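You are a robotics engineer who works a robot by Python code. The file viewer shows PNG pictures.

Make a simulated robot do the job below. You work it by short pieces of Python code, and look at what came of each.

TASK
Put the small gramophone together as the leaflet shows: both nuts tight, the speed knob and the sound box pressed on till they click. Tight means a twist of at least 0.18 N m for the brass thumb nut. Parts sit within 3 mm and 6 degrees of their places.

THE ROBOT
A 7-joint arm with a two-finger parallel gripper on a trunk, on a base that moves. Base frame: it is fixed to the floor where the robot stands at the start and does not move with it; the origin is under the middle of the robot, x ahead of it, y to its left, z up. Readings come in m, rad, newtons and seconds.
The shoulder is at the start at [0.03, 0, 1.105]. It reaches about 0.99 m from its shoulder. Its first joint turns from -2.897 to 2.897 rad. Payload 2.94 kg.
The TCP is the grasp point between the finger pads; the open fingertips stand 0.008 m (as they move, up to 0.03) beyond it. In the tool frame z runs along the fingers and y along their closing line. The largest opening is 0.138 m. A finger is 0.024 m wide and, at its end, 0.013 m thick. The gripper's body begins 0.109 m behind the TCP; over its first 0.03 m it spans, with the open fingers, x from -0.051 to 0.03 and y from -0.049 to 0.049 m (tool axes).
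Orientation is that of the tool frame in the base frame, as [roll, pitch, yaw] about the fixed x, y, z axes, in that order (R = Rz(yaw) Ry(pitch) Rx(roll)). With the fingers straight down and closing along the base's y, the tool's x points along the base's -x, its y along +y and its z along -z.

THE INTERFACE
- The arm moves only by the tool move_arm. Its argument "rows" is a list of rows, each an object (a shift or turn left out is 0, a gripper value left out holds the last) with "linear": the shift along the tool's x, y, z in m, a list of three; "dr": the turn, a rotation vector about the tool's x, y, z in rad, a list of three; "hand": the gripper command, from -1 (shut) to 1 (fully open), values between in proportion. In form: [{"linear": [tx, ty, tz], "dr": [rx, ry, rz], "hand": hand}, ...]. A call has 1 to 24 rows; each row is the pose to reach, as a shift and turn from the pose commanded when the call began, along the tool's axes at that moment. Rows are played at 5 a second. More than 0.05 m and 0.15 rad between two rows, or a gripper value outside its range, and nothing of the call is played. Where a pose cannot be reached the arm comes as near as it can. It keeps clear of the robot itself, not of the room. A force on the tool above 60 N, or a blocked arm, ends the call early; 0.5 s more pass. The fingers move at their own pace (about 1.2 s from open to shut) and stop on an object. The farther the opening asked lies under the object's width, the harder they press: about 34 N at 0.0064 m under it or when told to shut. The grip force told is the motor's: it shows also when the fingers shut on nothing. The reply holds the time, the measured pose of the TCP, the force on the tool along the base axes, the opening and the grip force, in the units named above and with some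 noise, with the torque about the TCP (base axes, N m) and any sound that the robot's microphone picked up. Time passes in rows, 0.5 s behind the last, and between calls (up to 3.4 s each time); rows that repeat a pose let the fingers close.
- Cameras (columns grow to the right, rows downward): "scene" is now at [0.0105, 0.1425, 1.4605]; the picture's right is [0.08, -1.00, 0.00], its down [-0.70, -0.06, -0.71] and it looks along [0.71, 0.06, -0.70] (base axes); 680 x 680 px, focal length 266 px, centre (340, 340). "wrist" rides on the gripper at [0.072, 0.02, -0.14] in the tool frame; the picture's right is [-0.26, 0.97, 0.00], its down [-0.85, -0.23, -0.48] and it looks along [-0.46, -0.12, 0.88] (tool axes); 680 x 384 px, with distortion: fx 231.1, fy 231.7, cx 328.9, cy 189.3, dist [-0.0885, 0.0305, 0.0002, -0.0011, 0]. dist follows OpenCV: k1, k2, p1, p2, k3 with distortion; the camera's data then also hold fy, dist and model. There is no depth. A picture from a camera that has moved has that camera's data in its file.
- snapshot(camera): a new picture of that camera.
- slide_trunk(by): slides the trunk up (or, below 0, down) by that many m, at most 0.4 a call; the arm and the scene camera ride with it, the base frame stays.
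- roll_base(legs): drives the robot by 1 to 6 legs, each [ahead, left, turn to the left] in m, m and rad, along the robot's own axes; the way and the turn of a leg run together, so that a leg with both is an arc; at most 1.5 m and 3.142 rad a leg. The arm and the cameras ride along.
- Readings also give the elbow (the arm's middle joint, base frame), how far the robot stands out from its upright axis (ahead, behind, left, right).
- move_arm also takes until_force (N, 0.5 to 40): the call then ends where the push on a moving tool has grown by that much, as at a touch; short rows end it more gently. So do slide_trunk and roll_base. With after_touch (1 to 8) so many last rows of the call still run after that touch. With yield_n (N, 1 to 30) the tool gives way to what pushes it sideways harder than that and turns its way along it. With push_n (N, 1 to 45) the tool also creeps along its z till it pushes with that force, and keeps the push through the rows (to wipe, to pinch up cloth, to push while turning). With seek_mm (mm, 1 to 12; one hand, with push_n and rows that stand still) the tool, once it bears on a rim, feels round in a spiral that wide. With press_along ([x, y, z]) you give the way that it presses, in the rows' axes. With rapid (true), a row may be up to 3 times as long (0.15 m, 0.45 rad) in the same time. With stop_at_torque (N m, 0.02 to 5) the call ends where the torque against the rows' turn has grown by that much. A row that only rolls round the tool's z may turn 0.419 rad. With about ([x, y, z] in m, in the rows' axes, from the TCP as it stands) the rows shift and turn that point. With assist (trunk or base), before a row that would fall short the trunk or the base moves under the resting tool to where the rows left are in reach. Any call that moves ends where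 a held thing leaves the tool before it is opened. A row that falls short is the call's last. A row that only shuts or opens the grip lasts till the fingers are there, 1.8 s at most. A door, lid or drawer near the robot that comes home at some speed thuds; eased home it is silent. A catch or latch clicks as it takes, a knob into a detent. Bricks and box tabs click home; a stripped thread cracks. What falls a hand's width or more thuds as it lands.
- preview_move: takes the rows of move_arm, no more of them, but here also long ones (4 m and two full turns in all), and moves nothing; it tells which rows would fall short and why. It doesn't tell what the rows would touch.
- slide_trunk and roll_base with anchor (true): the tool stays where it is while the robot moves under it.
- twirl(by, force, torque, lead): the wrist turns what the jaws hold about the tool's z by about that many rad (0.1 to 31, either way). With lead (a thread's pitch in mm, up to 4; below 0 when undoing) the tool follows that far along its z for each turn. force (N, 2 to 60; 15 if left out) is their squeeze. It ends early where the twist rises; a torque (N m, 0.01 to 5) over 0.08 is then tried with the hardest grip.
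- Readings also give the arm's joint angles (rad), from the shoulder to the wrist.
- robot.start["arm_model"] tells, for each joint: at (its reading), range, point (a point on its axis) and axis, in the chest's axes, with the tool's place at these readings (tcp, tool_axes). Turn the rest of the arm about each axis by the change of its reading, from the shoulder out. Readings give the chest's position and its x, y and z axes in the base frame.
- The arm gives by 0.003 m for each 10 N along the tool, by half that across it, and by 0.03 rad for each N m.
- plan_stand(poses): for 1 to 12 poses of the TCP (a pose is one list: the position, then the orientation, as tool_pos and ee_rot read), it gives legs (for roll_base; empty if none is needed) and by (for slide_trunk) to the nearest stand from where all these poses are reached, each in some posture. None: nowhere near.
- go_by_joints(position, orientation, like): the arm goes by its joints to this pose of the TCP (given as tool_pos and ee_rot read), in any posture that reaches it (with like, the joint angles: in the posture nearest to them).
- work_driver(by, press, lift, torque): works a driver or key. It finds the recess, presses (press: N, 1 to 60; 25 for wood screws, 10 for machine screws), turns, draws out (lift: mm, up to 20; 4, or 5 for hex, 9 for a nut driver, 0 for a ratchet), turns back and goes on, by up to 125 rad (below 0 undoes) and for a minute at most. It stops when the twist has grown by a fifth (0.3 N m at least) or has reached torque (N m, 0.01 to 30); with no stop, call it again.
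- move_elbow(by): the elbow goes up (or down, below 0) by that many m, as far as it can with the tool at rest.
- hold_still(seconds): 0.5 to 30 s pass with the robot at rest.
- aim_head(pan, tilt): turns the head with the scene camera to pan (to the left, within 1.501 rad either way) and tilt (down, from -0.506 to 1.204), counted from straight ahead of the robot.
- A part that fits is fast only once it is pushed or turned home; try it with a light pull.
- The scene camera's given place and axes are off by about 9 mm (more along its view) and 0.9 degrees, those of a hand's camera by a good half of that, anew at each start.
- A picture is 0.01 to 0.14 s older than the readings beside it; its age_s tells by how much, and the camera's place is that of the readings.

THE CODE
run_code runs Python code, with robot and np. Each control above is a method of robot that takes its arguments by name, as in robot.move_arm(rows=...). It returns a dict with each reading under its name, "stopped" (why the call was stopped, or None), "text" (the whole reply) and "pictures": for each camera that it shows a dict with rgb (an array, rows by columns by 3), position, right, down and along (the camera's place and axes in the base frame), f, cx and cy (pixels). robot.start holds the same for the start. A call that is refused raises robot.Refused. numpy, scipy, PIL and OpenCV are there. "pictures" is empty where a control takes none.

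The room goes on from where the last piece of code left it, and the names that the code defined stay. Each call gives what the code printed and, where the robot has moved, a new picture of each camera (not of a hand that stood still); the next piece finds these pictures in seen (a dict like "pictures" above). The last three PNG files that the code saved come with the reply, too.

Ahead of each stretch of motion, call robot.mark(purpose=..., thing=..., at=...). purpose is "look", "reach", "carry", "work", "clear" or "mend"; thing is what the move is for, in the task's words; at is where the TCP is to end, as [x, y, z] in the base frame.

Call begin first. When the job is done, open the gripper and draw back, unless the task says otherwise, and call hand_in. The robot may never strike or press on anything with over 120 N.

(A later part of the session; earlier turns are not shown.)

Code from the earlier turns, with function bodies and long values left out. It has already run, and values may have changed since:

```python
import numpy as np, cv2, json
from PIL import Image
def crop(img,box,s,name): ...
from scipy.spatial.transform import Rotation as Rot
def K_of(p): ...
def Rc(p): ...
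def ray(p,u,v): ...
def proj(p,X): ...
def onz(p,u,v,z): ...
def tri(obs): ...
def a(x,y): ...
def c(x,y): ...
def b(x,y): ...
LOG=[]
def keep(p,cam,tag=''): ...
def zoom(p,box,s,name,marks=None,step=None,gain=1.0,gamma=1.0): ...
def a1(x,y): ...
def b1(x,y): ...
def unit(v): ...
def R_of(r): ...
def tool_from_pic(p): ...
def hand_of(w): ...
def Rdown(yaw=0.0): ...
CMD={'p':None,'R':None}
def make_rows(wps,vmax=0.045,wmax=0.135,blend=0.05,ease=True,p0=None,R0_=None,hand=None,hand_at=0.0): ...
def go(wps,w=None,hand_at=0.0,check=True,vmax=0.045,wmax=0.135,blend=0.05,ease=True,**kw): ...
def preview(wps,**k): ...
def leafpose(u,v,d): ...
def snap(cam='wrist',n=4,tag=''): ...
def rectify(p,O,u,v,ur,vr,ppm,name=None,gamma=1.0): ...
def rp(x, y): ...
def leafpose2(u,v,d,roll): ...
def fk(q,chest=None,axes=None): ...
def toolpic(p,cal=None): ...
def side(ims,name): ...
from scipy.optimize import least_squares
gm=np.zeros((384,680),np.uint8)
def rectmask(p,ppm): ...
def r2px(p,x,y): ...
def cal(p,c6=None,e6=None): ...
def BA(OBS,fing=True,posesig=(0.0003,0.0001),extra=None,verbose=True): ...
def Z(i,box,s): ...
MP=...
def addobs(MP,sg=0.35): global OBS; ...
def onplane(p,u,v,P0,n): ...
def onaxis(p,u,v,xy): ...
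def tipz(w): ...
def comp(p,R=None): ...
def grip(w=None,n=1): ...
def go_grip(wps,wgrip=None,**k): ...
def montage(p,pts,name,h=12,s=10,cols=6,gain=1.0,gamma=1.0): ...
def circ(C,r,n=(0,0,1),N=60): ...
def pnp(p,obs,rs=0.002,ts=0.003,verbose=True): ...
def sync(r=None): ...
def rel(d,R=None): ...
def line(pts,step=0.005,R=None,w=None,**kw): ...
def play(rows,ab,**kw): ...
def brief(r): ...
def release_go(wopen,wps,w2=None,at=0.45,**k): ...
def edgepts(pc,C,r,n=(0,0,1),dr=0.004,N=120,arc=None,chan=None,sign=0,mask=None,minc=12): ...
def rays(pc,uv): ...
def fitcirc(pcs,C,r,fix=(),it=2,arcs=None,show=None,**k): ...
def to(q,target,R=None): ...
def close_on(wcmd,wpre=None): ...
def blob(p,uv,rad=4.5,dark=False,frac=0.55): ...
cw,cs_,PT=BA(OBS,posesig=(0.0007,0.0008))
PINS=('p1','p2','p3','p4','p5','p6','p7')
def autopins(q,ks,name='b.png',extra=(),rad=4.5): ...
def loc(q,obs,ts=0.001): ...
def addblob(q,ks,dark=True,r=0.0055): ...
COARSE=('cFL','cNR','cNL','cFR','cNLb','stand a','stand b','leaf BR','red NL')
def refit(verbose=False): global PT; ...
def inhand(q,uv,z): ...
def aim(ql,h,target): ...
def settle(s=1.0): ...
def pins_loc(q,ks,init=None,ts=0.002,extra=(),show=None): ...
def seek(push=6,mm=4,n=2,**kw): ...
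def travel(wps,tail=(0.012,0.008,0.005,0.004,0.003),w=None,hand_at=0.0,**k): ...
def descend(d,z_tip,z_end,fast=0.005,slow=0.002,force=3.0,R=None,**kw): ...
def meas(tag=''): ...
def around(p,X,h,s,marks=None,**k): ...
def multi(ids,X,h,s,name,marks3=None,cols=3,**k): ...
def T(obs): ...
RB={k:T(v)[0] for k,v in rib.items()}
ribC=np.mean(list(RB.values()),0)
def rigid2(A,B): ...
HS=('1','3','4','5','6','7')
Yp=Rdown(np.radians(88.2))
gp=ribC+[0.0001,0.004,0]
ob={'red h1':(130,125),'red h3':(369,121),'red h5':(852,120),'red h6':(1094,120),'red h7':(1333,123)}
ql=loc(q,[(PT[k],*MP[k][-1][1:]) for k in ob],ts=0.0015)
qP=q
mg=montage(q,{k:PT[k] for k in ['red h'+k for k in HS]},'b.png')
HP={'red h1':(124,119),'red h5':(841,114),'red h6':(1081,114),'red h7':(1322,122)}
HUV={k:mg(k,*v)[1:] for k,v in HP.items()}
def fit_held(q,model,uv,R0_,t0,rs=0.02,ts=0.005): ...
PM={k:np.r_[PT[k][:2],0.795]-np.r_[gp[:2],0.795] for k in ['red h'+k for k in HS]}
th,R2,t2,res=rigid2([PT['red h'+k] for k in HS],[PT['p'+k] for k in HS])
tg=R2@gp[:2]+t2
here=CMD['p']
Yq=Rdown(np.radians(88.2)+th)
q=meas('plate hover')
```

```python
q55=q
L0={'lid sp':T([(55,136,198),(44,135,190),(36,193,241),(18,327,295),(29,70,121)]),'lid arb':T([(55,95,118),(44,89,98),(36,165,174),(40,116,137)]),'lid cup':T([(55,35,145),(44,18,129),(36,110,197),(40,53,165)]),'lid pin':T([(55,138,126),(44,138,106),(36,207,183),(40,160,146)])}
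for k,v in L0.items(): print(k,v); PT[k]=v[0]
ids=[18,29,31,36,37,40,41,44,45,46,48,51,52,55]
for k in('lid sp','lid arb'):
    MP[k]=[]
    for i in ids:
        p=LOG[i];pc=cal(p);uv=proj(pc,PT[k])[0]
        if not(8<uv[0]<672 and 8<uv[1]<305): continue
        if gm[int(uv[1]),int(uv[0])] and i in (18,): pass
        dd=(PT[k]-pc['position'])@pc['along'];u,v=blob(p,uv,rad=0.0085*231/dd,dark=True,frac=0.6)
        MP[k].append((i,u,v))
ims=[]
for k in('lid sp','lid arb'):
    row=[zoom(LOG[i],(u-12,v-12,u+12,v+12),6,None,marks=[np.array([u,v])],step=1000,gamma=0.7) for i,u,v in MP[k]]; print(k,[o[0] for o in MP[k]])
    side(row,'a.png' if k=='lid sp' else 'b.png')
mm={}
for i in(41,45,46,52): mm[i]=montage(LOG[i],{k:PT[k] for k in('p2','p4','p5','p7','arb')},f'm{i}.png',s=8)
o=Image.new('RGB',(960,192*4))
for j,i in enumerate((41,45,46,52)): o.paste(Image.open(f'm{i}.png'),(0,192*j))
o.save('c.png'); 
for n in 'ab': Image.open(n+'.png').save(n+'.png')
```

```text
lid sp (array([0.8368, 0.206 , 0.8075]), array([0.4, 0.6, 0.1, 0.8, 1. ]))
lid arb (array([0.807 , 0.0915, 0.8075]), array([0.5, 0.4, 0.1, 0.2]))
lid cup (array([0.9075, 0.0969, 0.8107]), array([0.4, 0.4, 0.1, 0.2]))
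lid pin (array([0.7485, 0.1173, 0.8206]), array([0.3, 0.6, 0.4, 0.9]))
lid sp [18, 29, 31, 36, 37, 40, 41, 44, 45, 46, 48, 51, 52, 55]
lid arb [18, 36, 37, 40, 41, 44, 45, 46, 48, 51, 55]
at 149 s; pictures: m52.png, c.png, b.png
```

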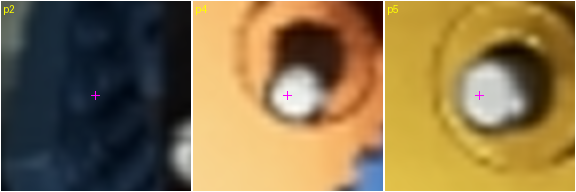

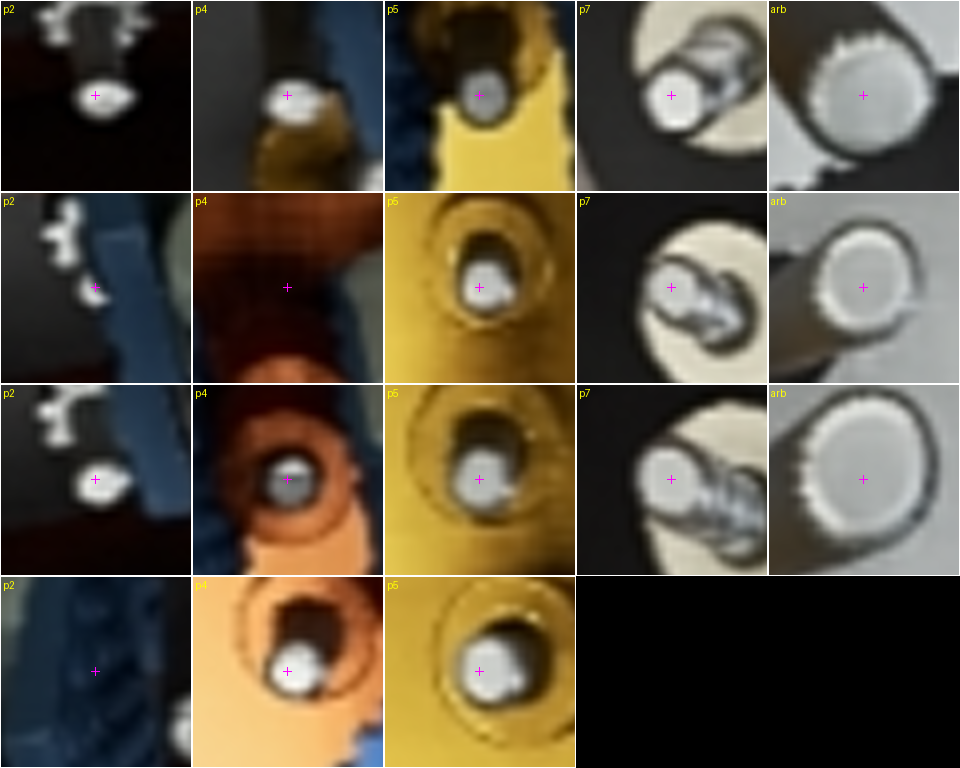

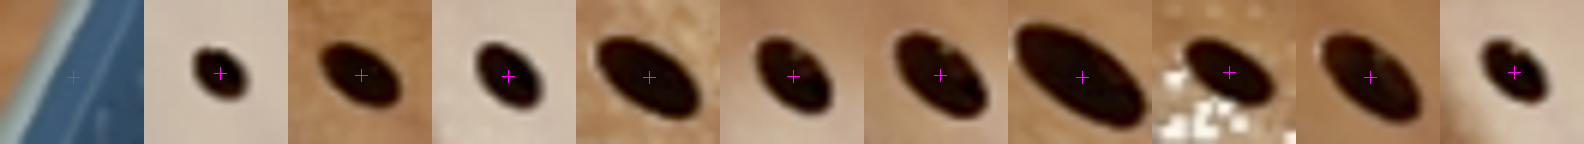

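```python
import time
MP['lid arb']=[o for o in MP['lid arb'] if o[0] not in(18,48)]
MP['lid sp']=[o for o in MP['lid sp'] if o[0] not in(48,)]
for i,j,ob in((41,0,{'p2':(101,100),'p4':(293,103),'p5':(484,97),'p7':(675,101),'arb':(868,106)}),(45,1,{'p5':(484,287),'p7':(674,289),'arb':(864,278)}),(46,2,{'p2':(100,484),'p4':(291,483),'p5':(481,479),'p7':(669,478),'arb':(868,466)}),(52,3,{'p4':(296,669),'p5':(488,668)})):
    for k,(x,y) in ob.items(): MP[k].append(mm[i](k,x,y-192*j))
MP['p3'].append(None);MP['p3'].pop()
t_=time.time();refit(verbose=True);print(time.time()-t_)
for k in PINS+('arb','lid sp','lid arb'): print(k,PT[k])
```

```text
wrist [-5.25 -0.42 -2.35 -3.29 -3.82 -3.93] +- [1.09 0.71 0.9  0.35 0.48 0.54]
scene [-14.78 -10.86   9.54   8.65  -1.07  -5.38] +- [3.31 2.2  1.55 2.06 2.79 1.37]
  pic 0 31 rms 0.61 [-0.14  0.04  0.    0.09  0.13 -0.16]
  pic 1 25 rms 0.38 [-0.11  0.39  0.14  0.92  0.38 -0.37]
  pic 2 17 rms 0.42 [-0.   -0.   -0.01 -0.01  0.01  0.03]
  pic 3 116 rms 0.32 [ 0.03  0.3   1.33  0.55 -0.2   0.13]
  pic 4 46 rms 0.14 [ 0.07 -0.25  0.36 -0.45  0.06  0.04]
  pic 6 79 rms 0.15 [-0.12 -0.1   0.06 -0.54  0.13 -0.42]
  pic 8 87 rms 0.15 [ 0.12  0.03 -0.27 -0.3   0.36 -0.75]
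  pic 9 13 rms 0.42 [ 0.11 -0.06  0.03 -0.03 -0.14  0.1 ]
  pic 10 83 rms 0.29 [ 0.02 -0.18 -0.34  0.13  0.76 -0.05]
  pic 11 9 rms 0.39 [-0.18  0.18 -0.39 -0.24 -0.02 -0.28]
  pic 14 7 rms 0.23 [-0.03  0.11  0.14  0.39  0.    0.09]
  pic 18 9 rms 0.33 [ 0.    0.06 -0.12 -0.01 -0.77 -0.41]
  pic 19 11 rms 0.37 [ 0.   -0.17 -0.59 -0.32  0.51  0.58]
  pic 21 13 rms 0.39 [-0.21 -0.03 -0.12  1.37  0.55 -0.25]
  pic 22 8 rms 0.25 [ 0.03 -0.13  0.1   0.02 -0.58 -0.19]
  pic 27 7 rms 0.25 [-0.    0.06  0.02  0.65  0.01  0.41]
  pic 29 5 rms 0.65 [-0.01 -0.02  0.13 -0.81  0.02  0.42]
  pic 31 1 rms 0.22 [-0.04 -0.22 -0.12 -0.58  0.42 -0.66]
  pic 36 5 rms 0.35 [ 0.14  0.08  0.01  0.44 -0.46 -0.27]
  pic 37 4 rms 0.46 [ 0.19 -0.01  0.46 -0.47  0.05  0.03]
  pic 40 4 rms 0.32 [-0.1   0.17 -0.18  0.19 -0.17  0.67]
  pic 41 7 rms 0.48 [-0.18 -0.16 -0.32 -0.1  -0.43  0.1 ]
  pic 44 5 rms 0.37 [-0.03  0.34 -0.33 -0.06 -0.16  0.05]
  pic 45 5 rms 0.49 [ 0.22 -0.01  0.26 -0.07 -0.09  0.39]
  pic 46 7 rms 0.36 [ 0.07 -0.22  0.76  0.03 -0.25  0.74]
  pic 51 4 rms 0.24 [ 0.04 -0.05 -0.06 -0.17  0.07 -0.33]
  pic 52 3 rms 0.37 [-0.14 -0.29 -0.17 -0.17  0.7  -1.08]
  pic 53 5 rms 0.3 [ 0.08 -0.09 -0.06 -0.67 -0.11  0.12]
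  pic 55 2 rms 0.19 [ 0.08  0.23  0.09  0.69 -0.41  0.47]
cam in tool [ 0.0779  0.0182 -0.1416] finger res [[-1.0, -0.3], [1.3, -0.3], [-0.3, -0.1], [1.1, -0.0]]
cam in tool [ 0.0779  0.0182 -0.1416] [-5.25 -0.42 -2.35 -3.29 -3.82 -3.93]
29.947537899017334
p1 [0.5372 0.326  0.8585]
p2 [0.5653 0.2855 0.8506]
p3 [0.5475 0.2573 0.8281]
p4 [0.5623 0.2222 0.8502]
p5 [0.5604 0.1752 0.8501]
p6 [0.5178 0.1418 0.8275]
p7 [0.5769 0.1129 0.8585]
arb [0.5174 0.1415 0.8975]
lid sp [0.8361 0.2059 0.8073]
lid arb [0.8065 0.0908 0.8071]
at 149 s; pictures: none, as the robot has not moved
```

```python
ob55=[(PT[k],*[o for o in MP[k] if o[0]==55][0][1:]) for k in('lid sp','lid arb')]+[(PT['arb'],319.9,89.7)]
ql=loc(q55,ob55,ts=0.001)
PM={k:np.r_[PT[k][:2],0.795]-np.r_[gp[:2],0.795] for k in ['red h'+k for k in HS]}
Rh,thd=fit_held(qP,PM,HUV,qP['tR'].T,qP['tR'].T@(np.r_[gp[:2],0.795]-qP['tp']),rs=np.array([.001,.001,.02]),ts=np.array([.003,.003,.0007]))
def plate_err(ql):
    W=np.array([ql['tp']+ql['tR']@(Rh@PM['red h'+k]+thd) for k in HS]); P=np.array([PT['p'+k] for k in HS])
    print('hole-pin mm',np.round((W-P)[:,:2]*1e3,1).tolist(),'z',np.round(W[:,2],4))
    th,R2,t2,res=rigid2(W,P); d=R2@ql['tp'][:2]+t2-ql['tp'][:2]; print('turn mrad',round(th*1e3,1),'shift mm',np.round(d*1e3,2)); return th,d
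th,d=plate_err(ql); print(ql['tR'][:2,2],qP['tR'][:2,2])
```

```text
pnp tool [0.5256 0.2042 0.9502] tilt [ 3.6 -0.4] vs reported [-1.05  0.15 -0.41] rms px 0.04
held: d rot mrad [-0.  -0.2 -2.4] d pos mm [ 0.33 -0.18 -0.15] rms 0.14
hole-pin mm [[-1.1, -0.1], [-1.1, 0.2], [-0.8, 0.3], [-0.6, 0.5], [-0.5, 0.5], [-0.3, 0.3]] z [0.9181 0.918  0.9179 0.9178 0.9176 0.9177]
turn mrad -3.7 shift mm [ 0.73 -0.19]
[ 0.0036 -0.0004] [ 0.0004 -0.0027]
at 149 s; pictures: none, as the robot has not moved
```

```python
CMD['p']=ql['tp'].copy()
Rn=Rot.from_rotvec([0,0.002,th*0.8]).as_matrix()@CMD['R']
descend(d,0.895,0.871,fast=0.004,force=5,R=Rn)
q=meas('plate down')
zoom(q,(190,20,420,300),3.5,'a.png',gamma=0.8);
```

```text
tool_pos=[0.5267, 0.2044, 0.8794] | ee_rot=[-3.136, 0.004, -1.603] | ft_force=[-1.1, 0.0, -1.9] | torque=[-0.02, 0.05, 0.01] | gripper_width=0.0121 | grip_force=24.5 | joint angles=[0.857, 0.527, 0.396, 1.983, -0.304, 0.688, -1.806]
   >> stopped in row 22: the force on the tool changed by as much as was asked; the commanded pose now lies on the row's line, as far along as the tool got
pic 56 at [0.5269 0.2037 0.8791] | minus old cmd: pic [ 1.2 -0.  -0.3] read [0.4 0.3 0.3] fk [ 0.9 -1.8 -0.2] rot [ 3.9 -2.5  0.5] tilt [1.6 3.8]
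at 154 s; pictures: scene, wrist, a.png
```

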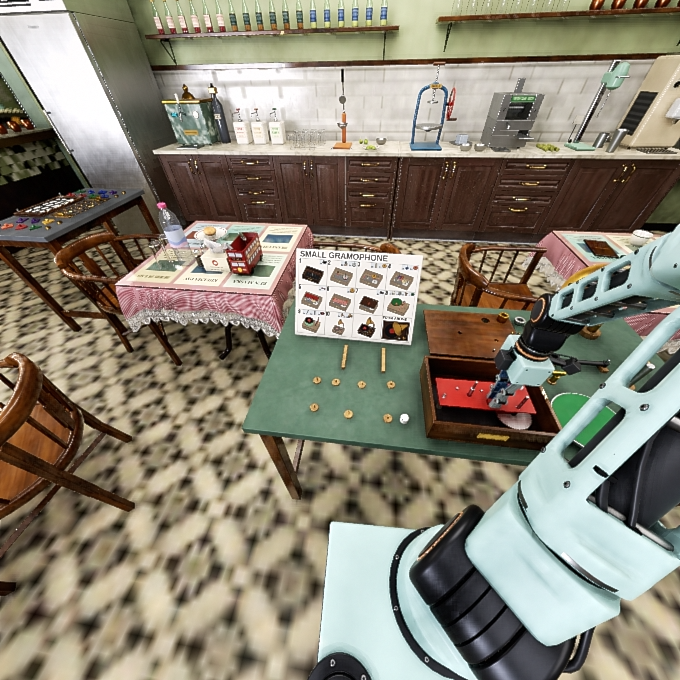

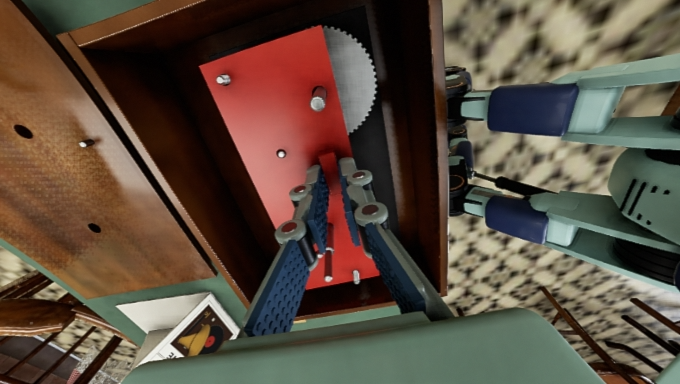

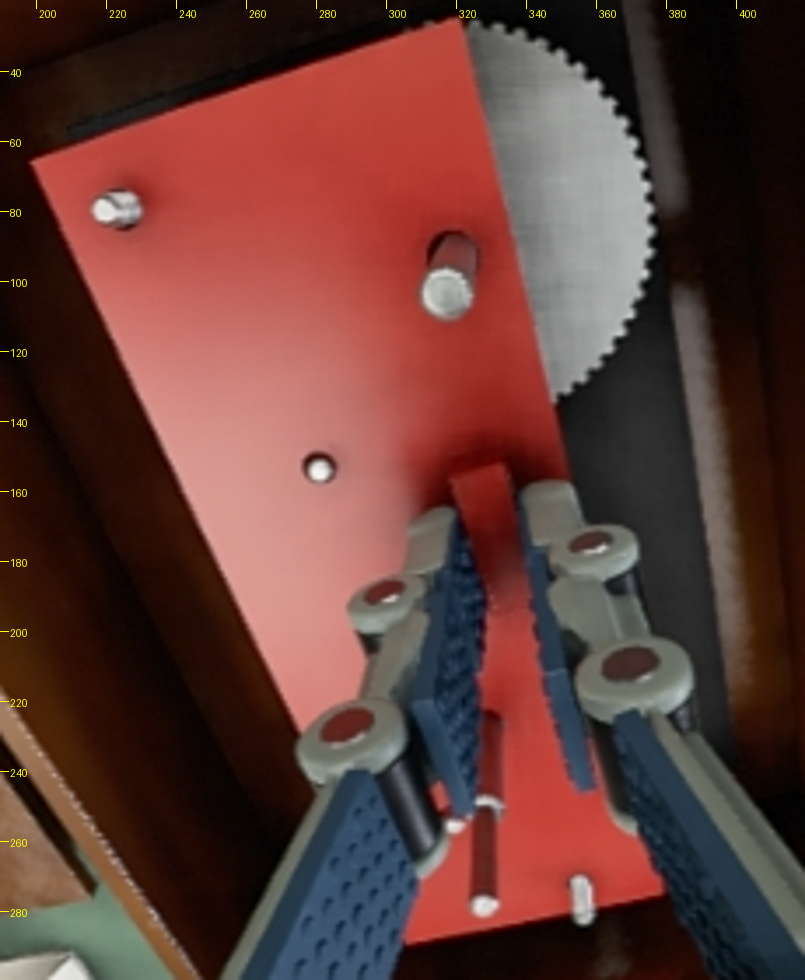

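```python
q56=q
xs=fitcirc([cal(LOG[i]) for i in(40,41,44,45,46,48)],np.r_[PT['p7'][:2],0.839],0.0078,dr=0.002,chan=(1,1,1),sign=-1)
ims=[]
for box in((190,55,220,85),(310,15,340,45),(268,140,298,170),(340,262,390,292)):
    ims.append([zoom(p,box,8,None,step=5) for p in(q55,q56)])
o=Image.new('RGB',(1200,480));x=0
for a_,b_ in ims: o.paste(a_,(x,0));o.paste(b_,(x,240));x+=a_.width
o.save('a.png')
```

```text
circle [0.5768 0.1131 0.8396 0.0077] n [120, 120, 120, 120, 120, 120] mad mm 0.16
at 154 s; pictures: a.png
```

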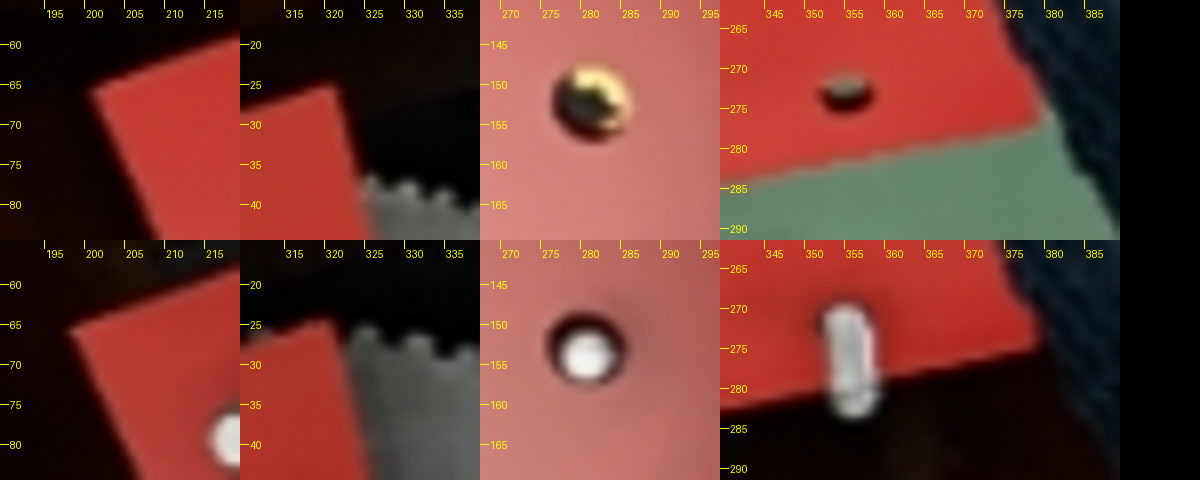

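```python
robot.mark(purpose='work',thing='red plate',at=[0.5269,0.2037,0.876])
line([[0,0,-0.006]],step=0.001,until_force=11)
q=meas('plate pressed')
ims=[]
for box in((190,55,235,95),(305,15,345,55),(263,135,303,175),(340,255,390,295)):
    ims.append([zoom(p,box,7,None,step=5) for p in(q55,q56,q)])
o=Image.new('RGB',(1230,840));x=0
for c_ in ims:
    for j,a_ in enumerate(c_): o.paste(a_,(x,280*j))
    x+=a_.width
o.save('a.png')
```

```text
tool_pos=[0.5249, 0.2055, 0.8765] | ee_rot=[-3.132, 0.009, -1.604] | ft_force=[-2.1, 0.0, 7.6] | torque=[0.17, -0.13, 0.06] | gripper_width=0.0124 | grip_force=24.6 | joint angles=[0.864, 0.531, 0.4, 1.988, -0.3, 0.675, -1.812]
pic 57 at [0.526  0.2042 0.8774] | minus old cmd: pic [0.  0.4 4.1] read [-2.   1.8  3.4] fk [-0.8 -0.7  5.6] rot [ 7.8 -8.9 -0.4] tilt [8.8 8.9]
at 155 s; pictures: scene, wrist, a.png
```

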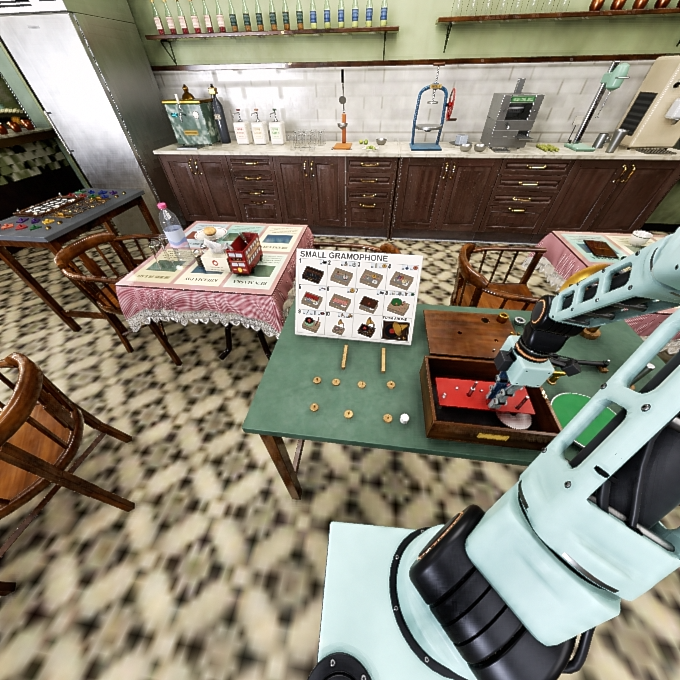

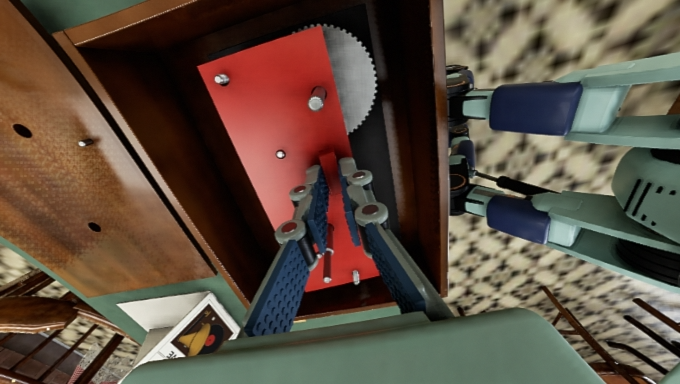

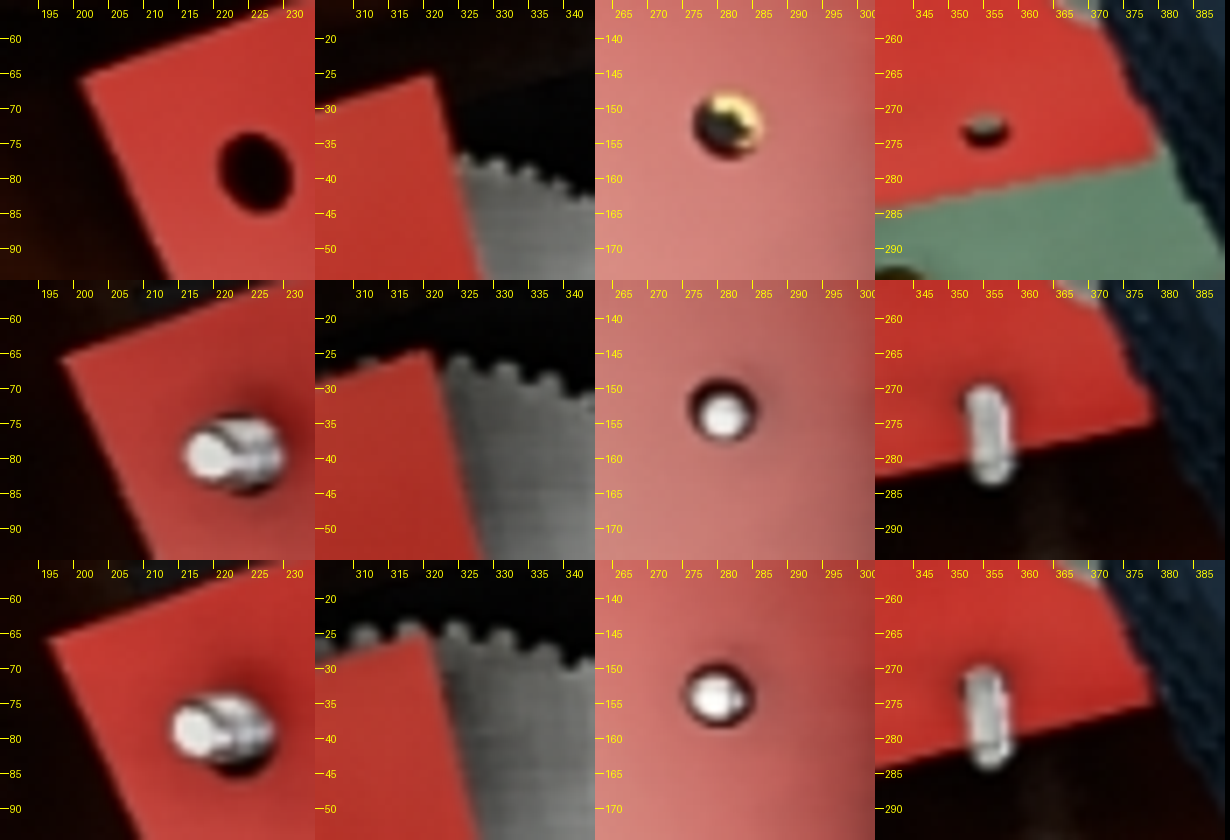

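```python
q57=q
tpc=cal(toolpic(q))
nrm=Rh[:,2]
for k,uv in {'fr':(200.6,65.3),'nr':(320.6,24.6),'nl':(379.5,277.3)}.items():
    PM[k]=Rh.T@(onplane(tpc,*uv,thd,nrm)-thd); print(k,PM[k])
for qq,uv in ((q56,{'fr':(198.0,65.4),'nr':(320.5,24.2),'nl':(379.3,274.8),'red h5':(280.4,153.2)}),(q57,{'fr':(196.1,65.7),'nr':(320.0,24.5),'nl':(379.4,274.8),'red h5':(280.0,153.7)})):
    Rk,tk=fit_held(qq,PM,uv,Rh,thd,rs=0.05,ts=np.array([0.001,0.0004,0.001]))
    print([ (k,np.round((qq['tp']+qq['tR']@(Rk@PM['red h'+k]+tk))[2],4)) for k in HS])
mf=multi([14,39,23],PT['red h6'],14,16,'a.png')
```

```text
fr [ 0.0627 -0.1046  0.    ]
nr [-0.0233 -0.1013 -0.    ]
nl [-0.0138  0.1363 -0.    ]
held: d rot mrad [26.  18.5 -1.2] d pos mm [ 0.12 -0.03  0.17] rms 0.24
[('1', np.float64(0.8451)), ('3', np.float64(0.8463)), ('4', np.float64(0.8471)), ('5', np.float64(0.8477)), ('6', np.float64(0.847)), ('7', np.float64(0.8489))]
held: d rot mrad [61.7 14.2 -3.3] d pos mm [ 0.17 -0.15  0.01] rms 0.24
[('1', np.float64(0.8451)), ('3', np.float64(0.8461)), ('4', np.float64(0.8473)), ('5', np.float64(0.8474)), ('6', np.float64(0.8446)), ('7', np.float64(0.8489))]
at 155 s; pictures: a.png
```

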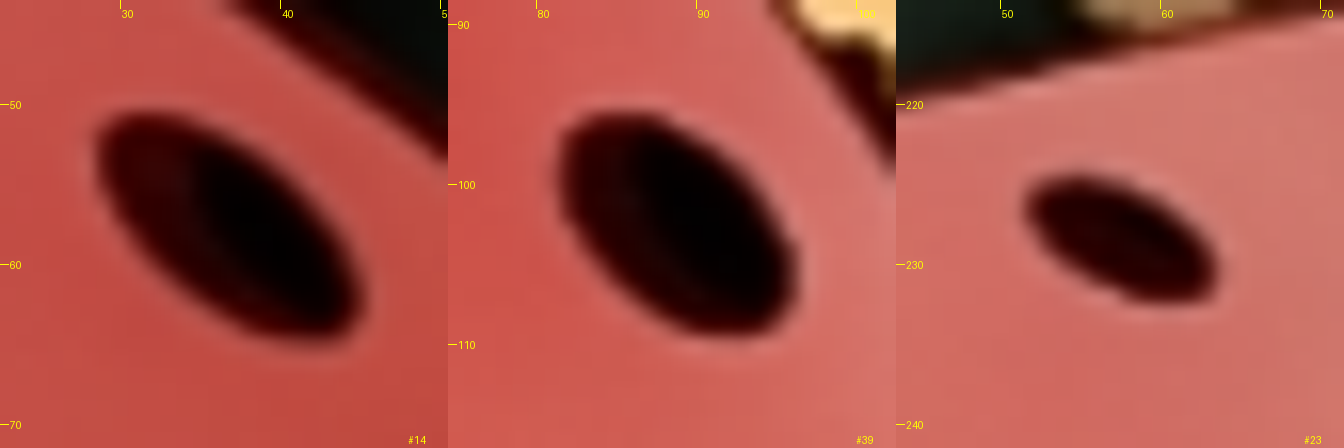

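```python
def plate_z(qq,uv):
    Rk,tk=fit_held(qq,PM,uv,Rh,thd,rs=0.05,ts=np.array([0.001,0.0004,0.001]))
    print([ (k,float(np.round((qq['tp']+qq['tR']@(Rk@PM['red h'+k]+tk))[2],4))) for k in HS])
def plate_view(ps):
    ims=[]
    for box in((190,55,235,95),(305,15,345,55),(263,135,303,175),(340,255,390,295)):
        ims.append([zoom(p,box,7,None,step=5) for p in ps])
    o=Image.new('RGB',(1230,280*len(ps)));x=0
    for c_ in ims:
        for j,a_ in enumerate(c_): o.paste(a_,(x,280*j))
        x+=a_.width
    o.save('a.png')
line([[0.0,-0.0006,0.001],[0.0,-0.0014,0.001],[0.0,-0.0014,0.001]],step=0.0005)
q=meas('plate shifted')
plate_view([q57,q])
```

```text
tool_pos=[0.5247, 0.205, 0.8763] | ee_rot=[-3.13, 0.01, -1.603] | ft_force=[-1.0, 3.5, 7.4] | torque=[0.12, -0.16, -0.01] | gripper_width=0.0124 | grip_force=24.7 | joint angles=[0.866, 0.532, 0.401, 1.986, -0.3, 0.677, -1.815]
pic 58 at [0.5258 0.2034 0.8776] | minus old cmd: pic [ 0.6  0.4 -2.4] read [-1.3  2.2 -2.1] fk [ 0.2 -0.1  0.4] rot [ 5.2 -8.6  2.3] tilt [11.1  8.7]
at 156 s; pictures: scene, wrist, a.png
```

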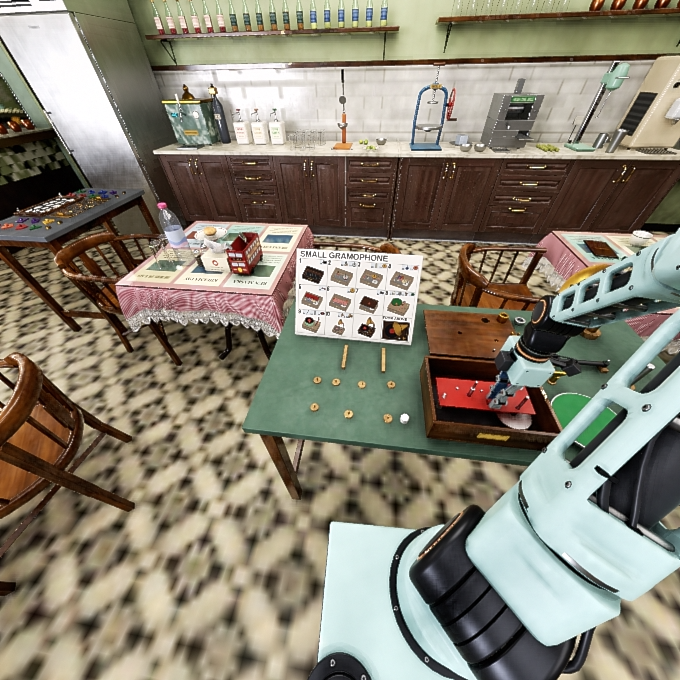

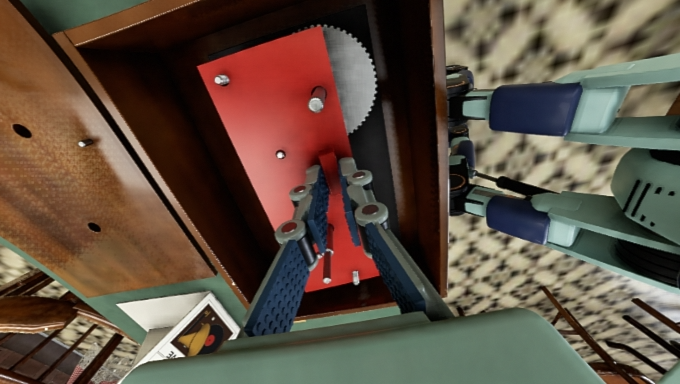

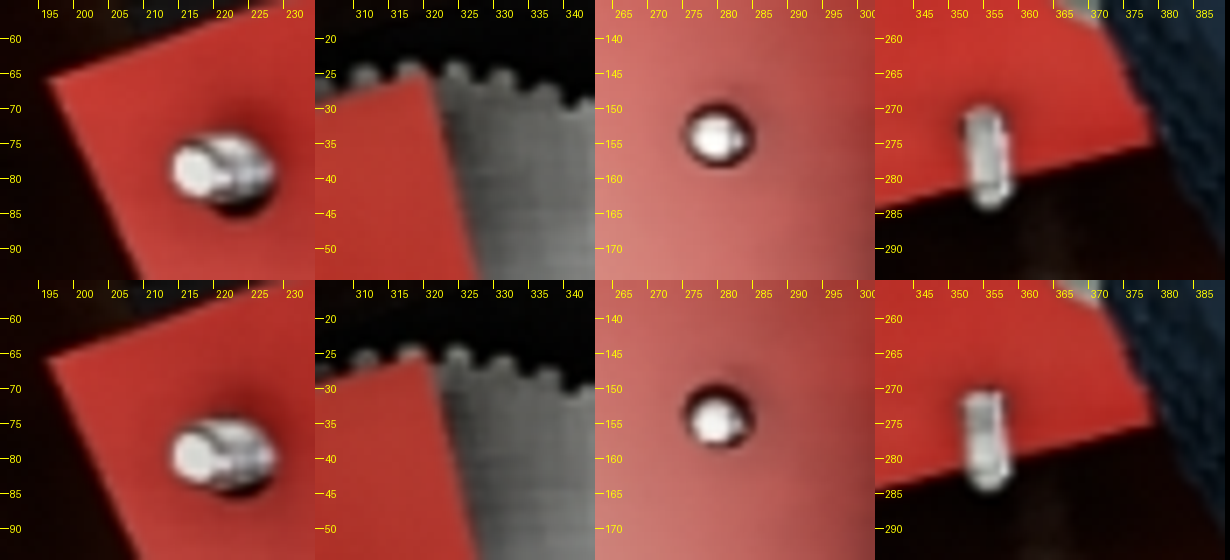

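```python
robot.mark(purpose='clear',thing='red plate',at=[0.526,0.204,0.879])
rows,ab=make_rows([(CMD['p']+[0.0005,0.001,0.0035],None)],vmax=0.002,ease=False)
rows.append({**rows[-1],'hand':hand_of(0.022)});ab.append(ab[-1]);rows.append(dict(rows[-1]));ab.append(ab[-1])
play(rows,ab)
q=meas('plate released')
plate_view([q57,q])
```

```text
tool_pos=[0.5255, 0.2037, 0.877] | ee_rot=[-3.137, 0.0, -1.603] | ft_force=[-1.0, 0.7, 0.4] | torque=[0.04, 0.03, -0.02] | gripper_width=0.0215 | grip_force=0.1 | joint angles=[0.852, 0.531, 0.393, 1.983, -0.311, 0.681, -1.799]
   >> mean force: [-0.39, 0.21, -0.33]
pic 59 at [0.5268 0.2037 0.8787] | minus old cmd: pic [ 2.8 -2.  -2.7] read [-0.8 -0.7 -4.1] fk [ 0.4 -0.6 -4.1] rot [-6.2  1.1 -0.4] tilt [ 4.1 -1.3]
at 157 s; pictures: scene, wrist, a.png
```

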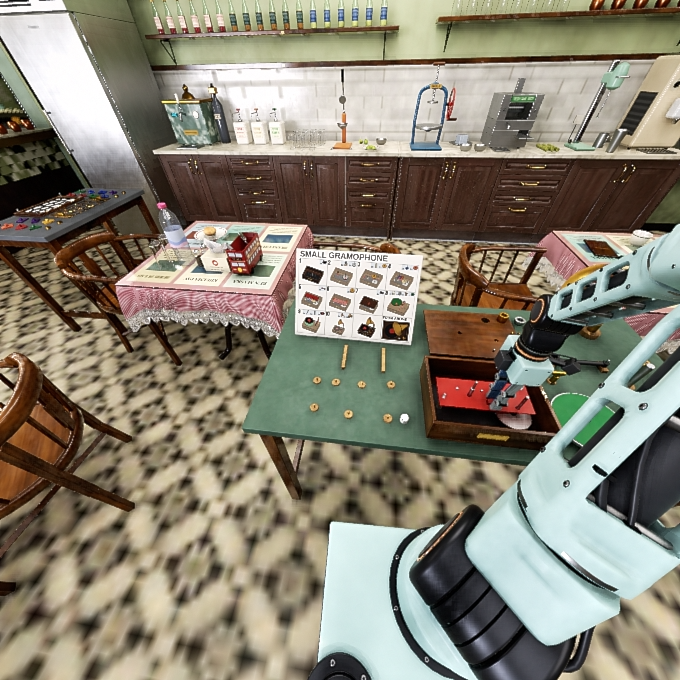

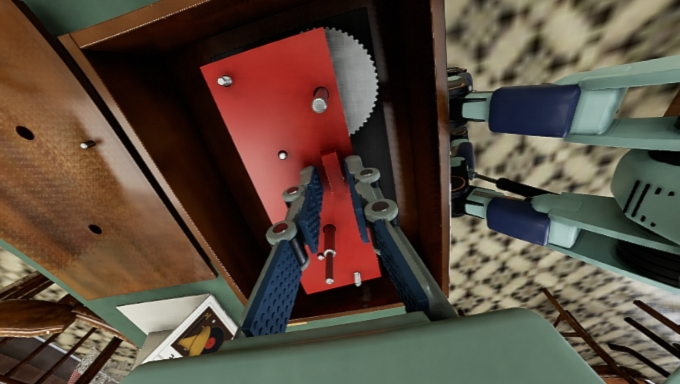

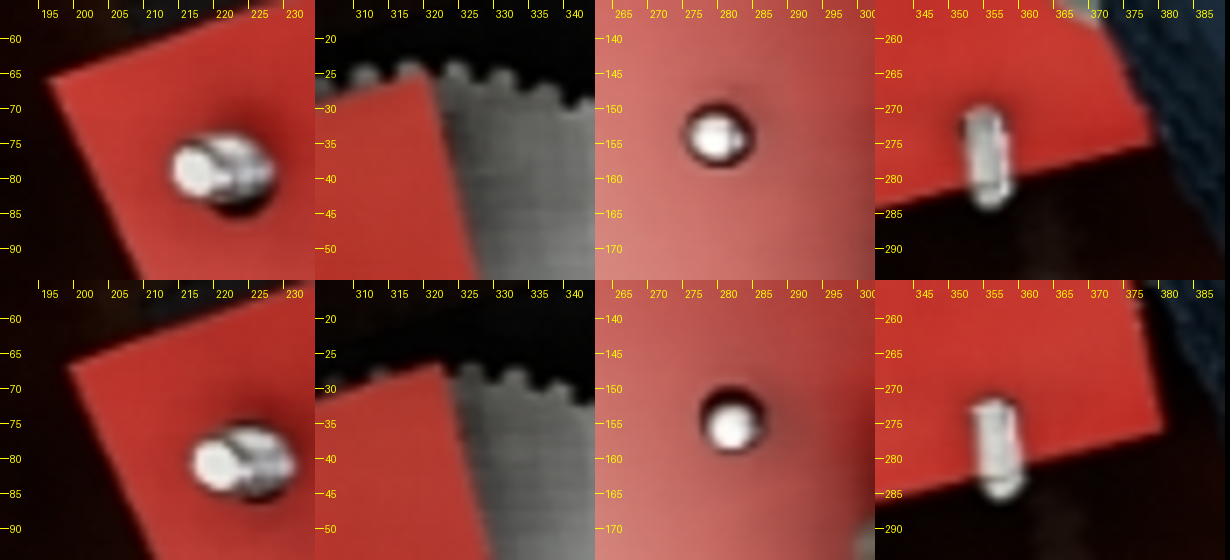

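```python
q59=q
def plate_world(zs,xy0=None):
    th,R2,t2,res=rigid2([PM['red h'+k] for k in HS],[PT['p'+k] for k in HS]); return {k:np.r_[R2@v[:2]+t2,zs] for k,v in PM.items()}
PM['fl']=PM['fr']+PM['nl']-PM['nr']
PW=plate_world(0.843)
pts={k:PW[k] for k in('fr','nr','nl','fl','red h5','red h6','red h7','red h1')};pts.update({k:PT[k] for k in('p1','p2','p5','p7','arb','lid sp','lid arb')})
mg=montage(q,pts,'a.png',cols=5,h=10,s=14)
mg54=montage(LOG[53],{k:np.r_[gp[:2],0.795]+PM[k] for k in('fr','nr','nl','fl')},'b.png',cols=5,h=10,s=14)
```

```text
at 157 s; pictures: a.png, b.png
```

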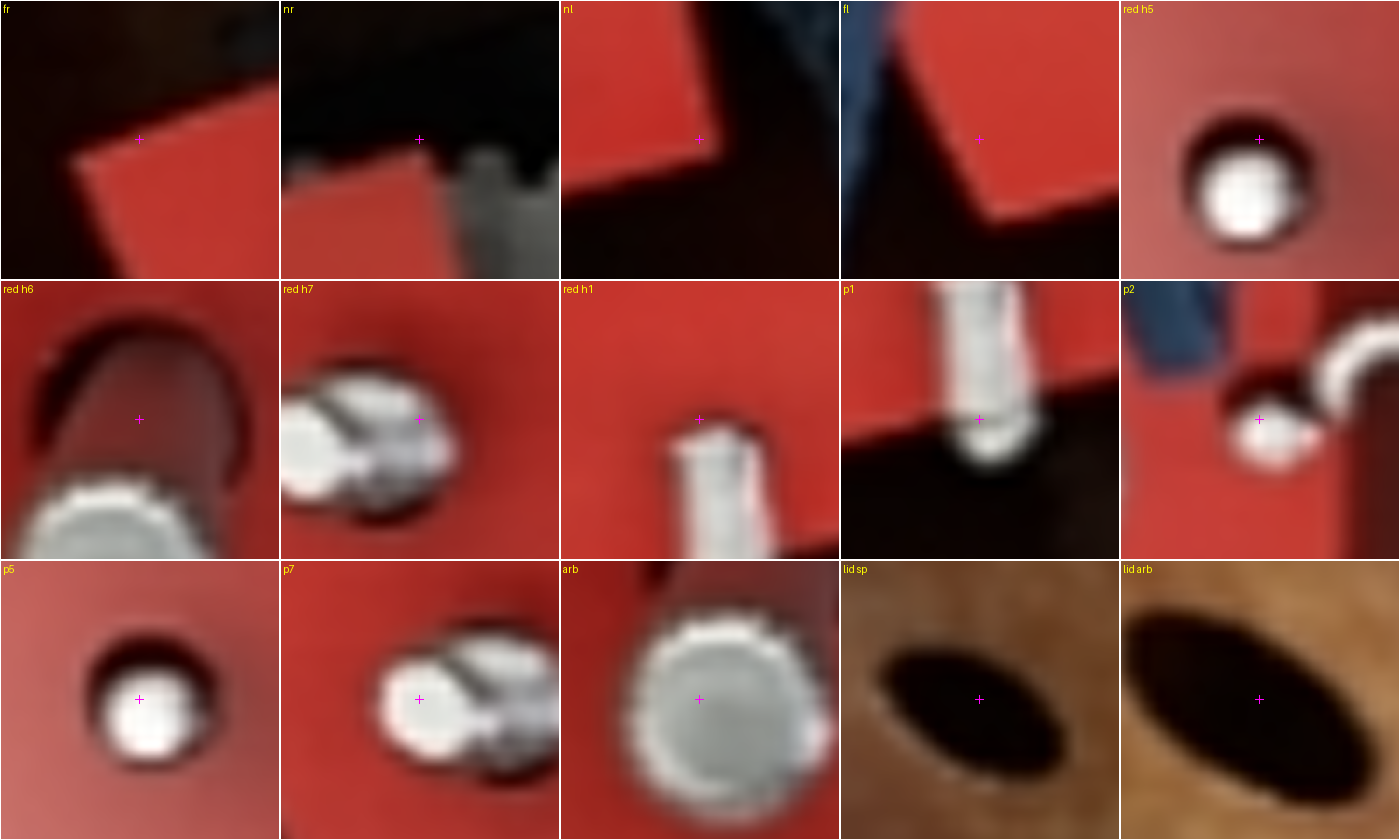

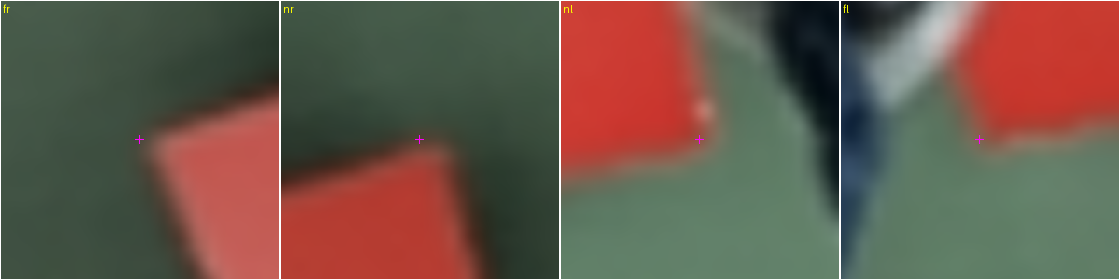

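```python
ob={'p1':(991,440),'p2':(1270,434),'p5':(148,717),'p7':(422,708),'arb':(724,722),'lid sp':(974,712),'lid arb':(1250,707)}
ql=loc(q,[(PT[k],*mg(k,*v)[1:]) for k,v in ob.items()],ts=0.002)
def fit_world(pc,model,uv,R0_,t0,rs=0.05,ts=0.005):
    ks=list(uv);M=np.array([model[k] for k in ks]);U=np.array([uv[k] for k in ks])
    def f(e): return np.r_[((proj(pc,M@(Rot.from_rotvec(e[:3]).as_matrix()@R0_).T+t0+e[3:])-U)/0.3).ravel(),e[:3]/rs,e[3:]/ts]
    s=least_squares(f,np.zeros(6),x_scale=1e-3);e=s.x; print('d rot mrad',np.round(e[:3]*1e3,1),'d pos mm',np.round(e[3:]*1e3,2),'rms',np.round(0.3*np.sqrt(np.mean(s.fun[:-6]**2)),2))
    return Rot.from_rotvec(e[:3]).as_matrix()@R0_,t0+e[3:]
c0=np.mean([PW[k] for k in('fr','nr','nl','fl')],0);MW={k:v-c0 for k,v in PW.items()}
uv={k:mg(k,*v)[1:] for k,v in {'fr':(70,157),'nr':(430,147),'nl':(724,156),'fl':(990,224),'red h5':(1249,180)}.items()}
Rk,tk=fit_world(ql['pc'],MW,uv,np.eye(3),c0)
for k in MW: print(k,Rk@MW[k]+tk, np.round((Rk@MW[k]+tk-PW[k])*1e3,1))
```

```text
pnp tool [0.5275 0.203  0.8773] tilt [ 4.2 -1.1] vs reported [ 0.63 -0.65 -1.42] rms px 0.17
d rot mrad [ -4.4 -73.    4.6] d pos mm [-0.16  0.06  3.56] rms 0.26
red h1 [0.5367 0.3256 0.845 ] [-0.6 -0.   2. ]
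red h3 [0.5471 0.2572 0.8461] [-0.3  0.   3.1]
red h4 [0.5621 0.2223 0.8473] [-0.2  0.1  4.3]
red h5 [0.5605 0.1754 0.8474] [0.  0.1 4.4]
red h6 [0.518  0.142  0.8445] [ 0.3 -0.1  1.5]
red h7 [0.5772 0.1131 0.8489] [0.2 0.2 5.9]
fr [0.5902 0.0995 0.8499] [0.3 0.2 6.9]
nr [0.5044 0.1023 0.8436] [ 0.5 -0.2  0.6]
nl [0.5124 0.3399 0.8432] [-0.6 -0.1  0.2]
fl [0.5982 0.3371 0.8495] [-0.8  0.3  6.5]
at 157 s; pictures: none, as the robot has not moved
```

```python
ql59=ql
def pc_of(i):
    obs=[(PT[k],*o[1:]) for k,v in MP.items() for o in v if o[0]==i and k not in COARSE]
    return pnp(LOG[i],obs,rs=0.0008,ts=0.001,verbose=False) if len(obs)>=2 else cal(LOG[i])
fitcirc([pc_of(i) for i in(44,45,46,51,52)],np.r_[PT['p5'][:2],0.8205],0.0385,chan=(1,1,-2),sign=-1,dr=0.003)
fitcirc([pc_of(i) for i in(51,52)],np.r_[PT['p4'][:2],0.8255],0.0306,fix='r',chan=(1,-1,0),sign=-1,dr=0.003)
fitcirc([pc_of(i) for i in(40,41,44,45,46)],np.r_[PT['p6'][:2],0.816],0.0444,chan=(0,0,1),sign=-1,dr=0.003)
A=zoom(q59,(295,215,385,300),9,None,marks=[proj(ql['pc'],np.r_[PT['p3'][:2],z]) for z in(0.846,0.8775,0.905)],gamma=0.8)
B=zoom(LOG[46],(240,5,295,60),14,None,gamma=0.8)
side([A,B],'a.png')
side([zoom(LOG[21],(125,205,195,270),11,None,gamma=0.8),zoom(LOG[26],(570,125,630,175),14,None,gamma=0.8)],'b.png')
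```

```text
circle [0.5608 0.1751 0.8205 0.0385] n [117, 104, 101, 100, 100] mad mm 0.32
circle [0.5626 0.2224 0.8249 0.0306] n [56, 28] mad mm 0.31
circle [0.5175 0.1417 0.8165 0.0445] n [99, 96, 78, 66, 57] mad mm 0.63
at 157 s; pictures: a.png, b.png
```

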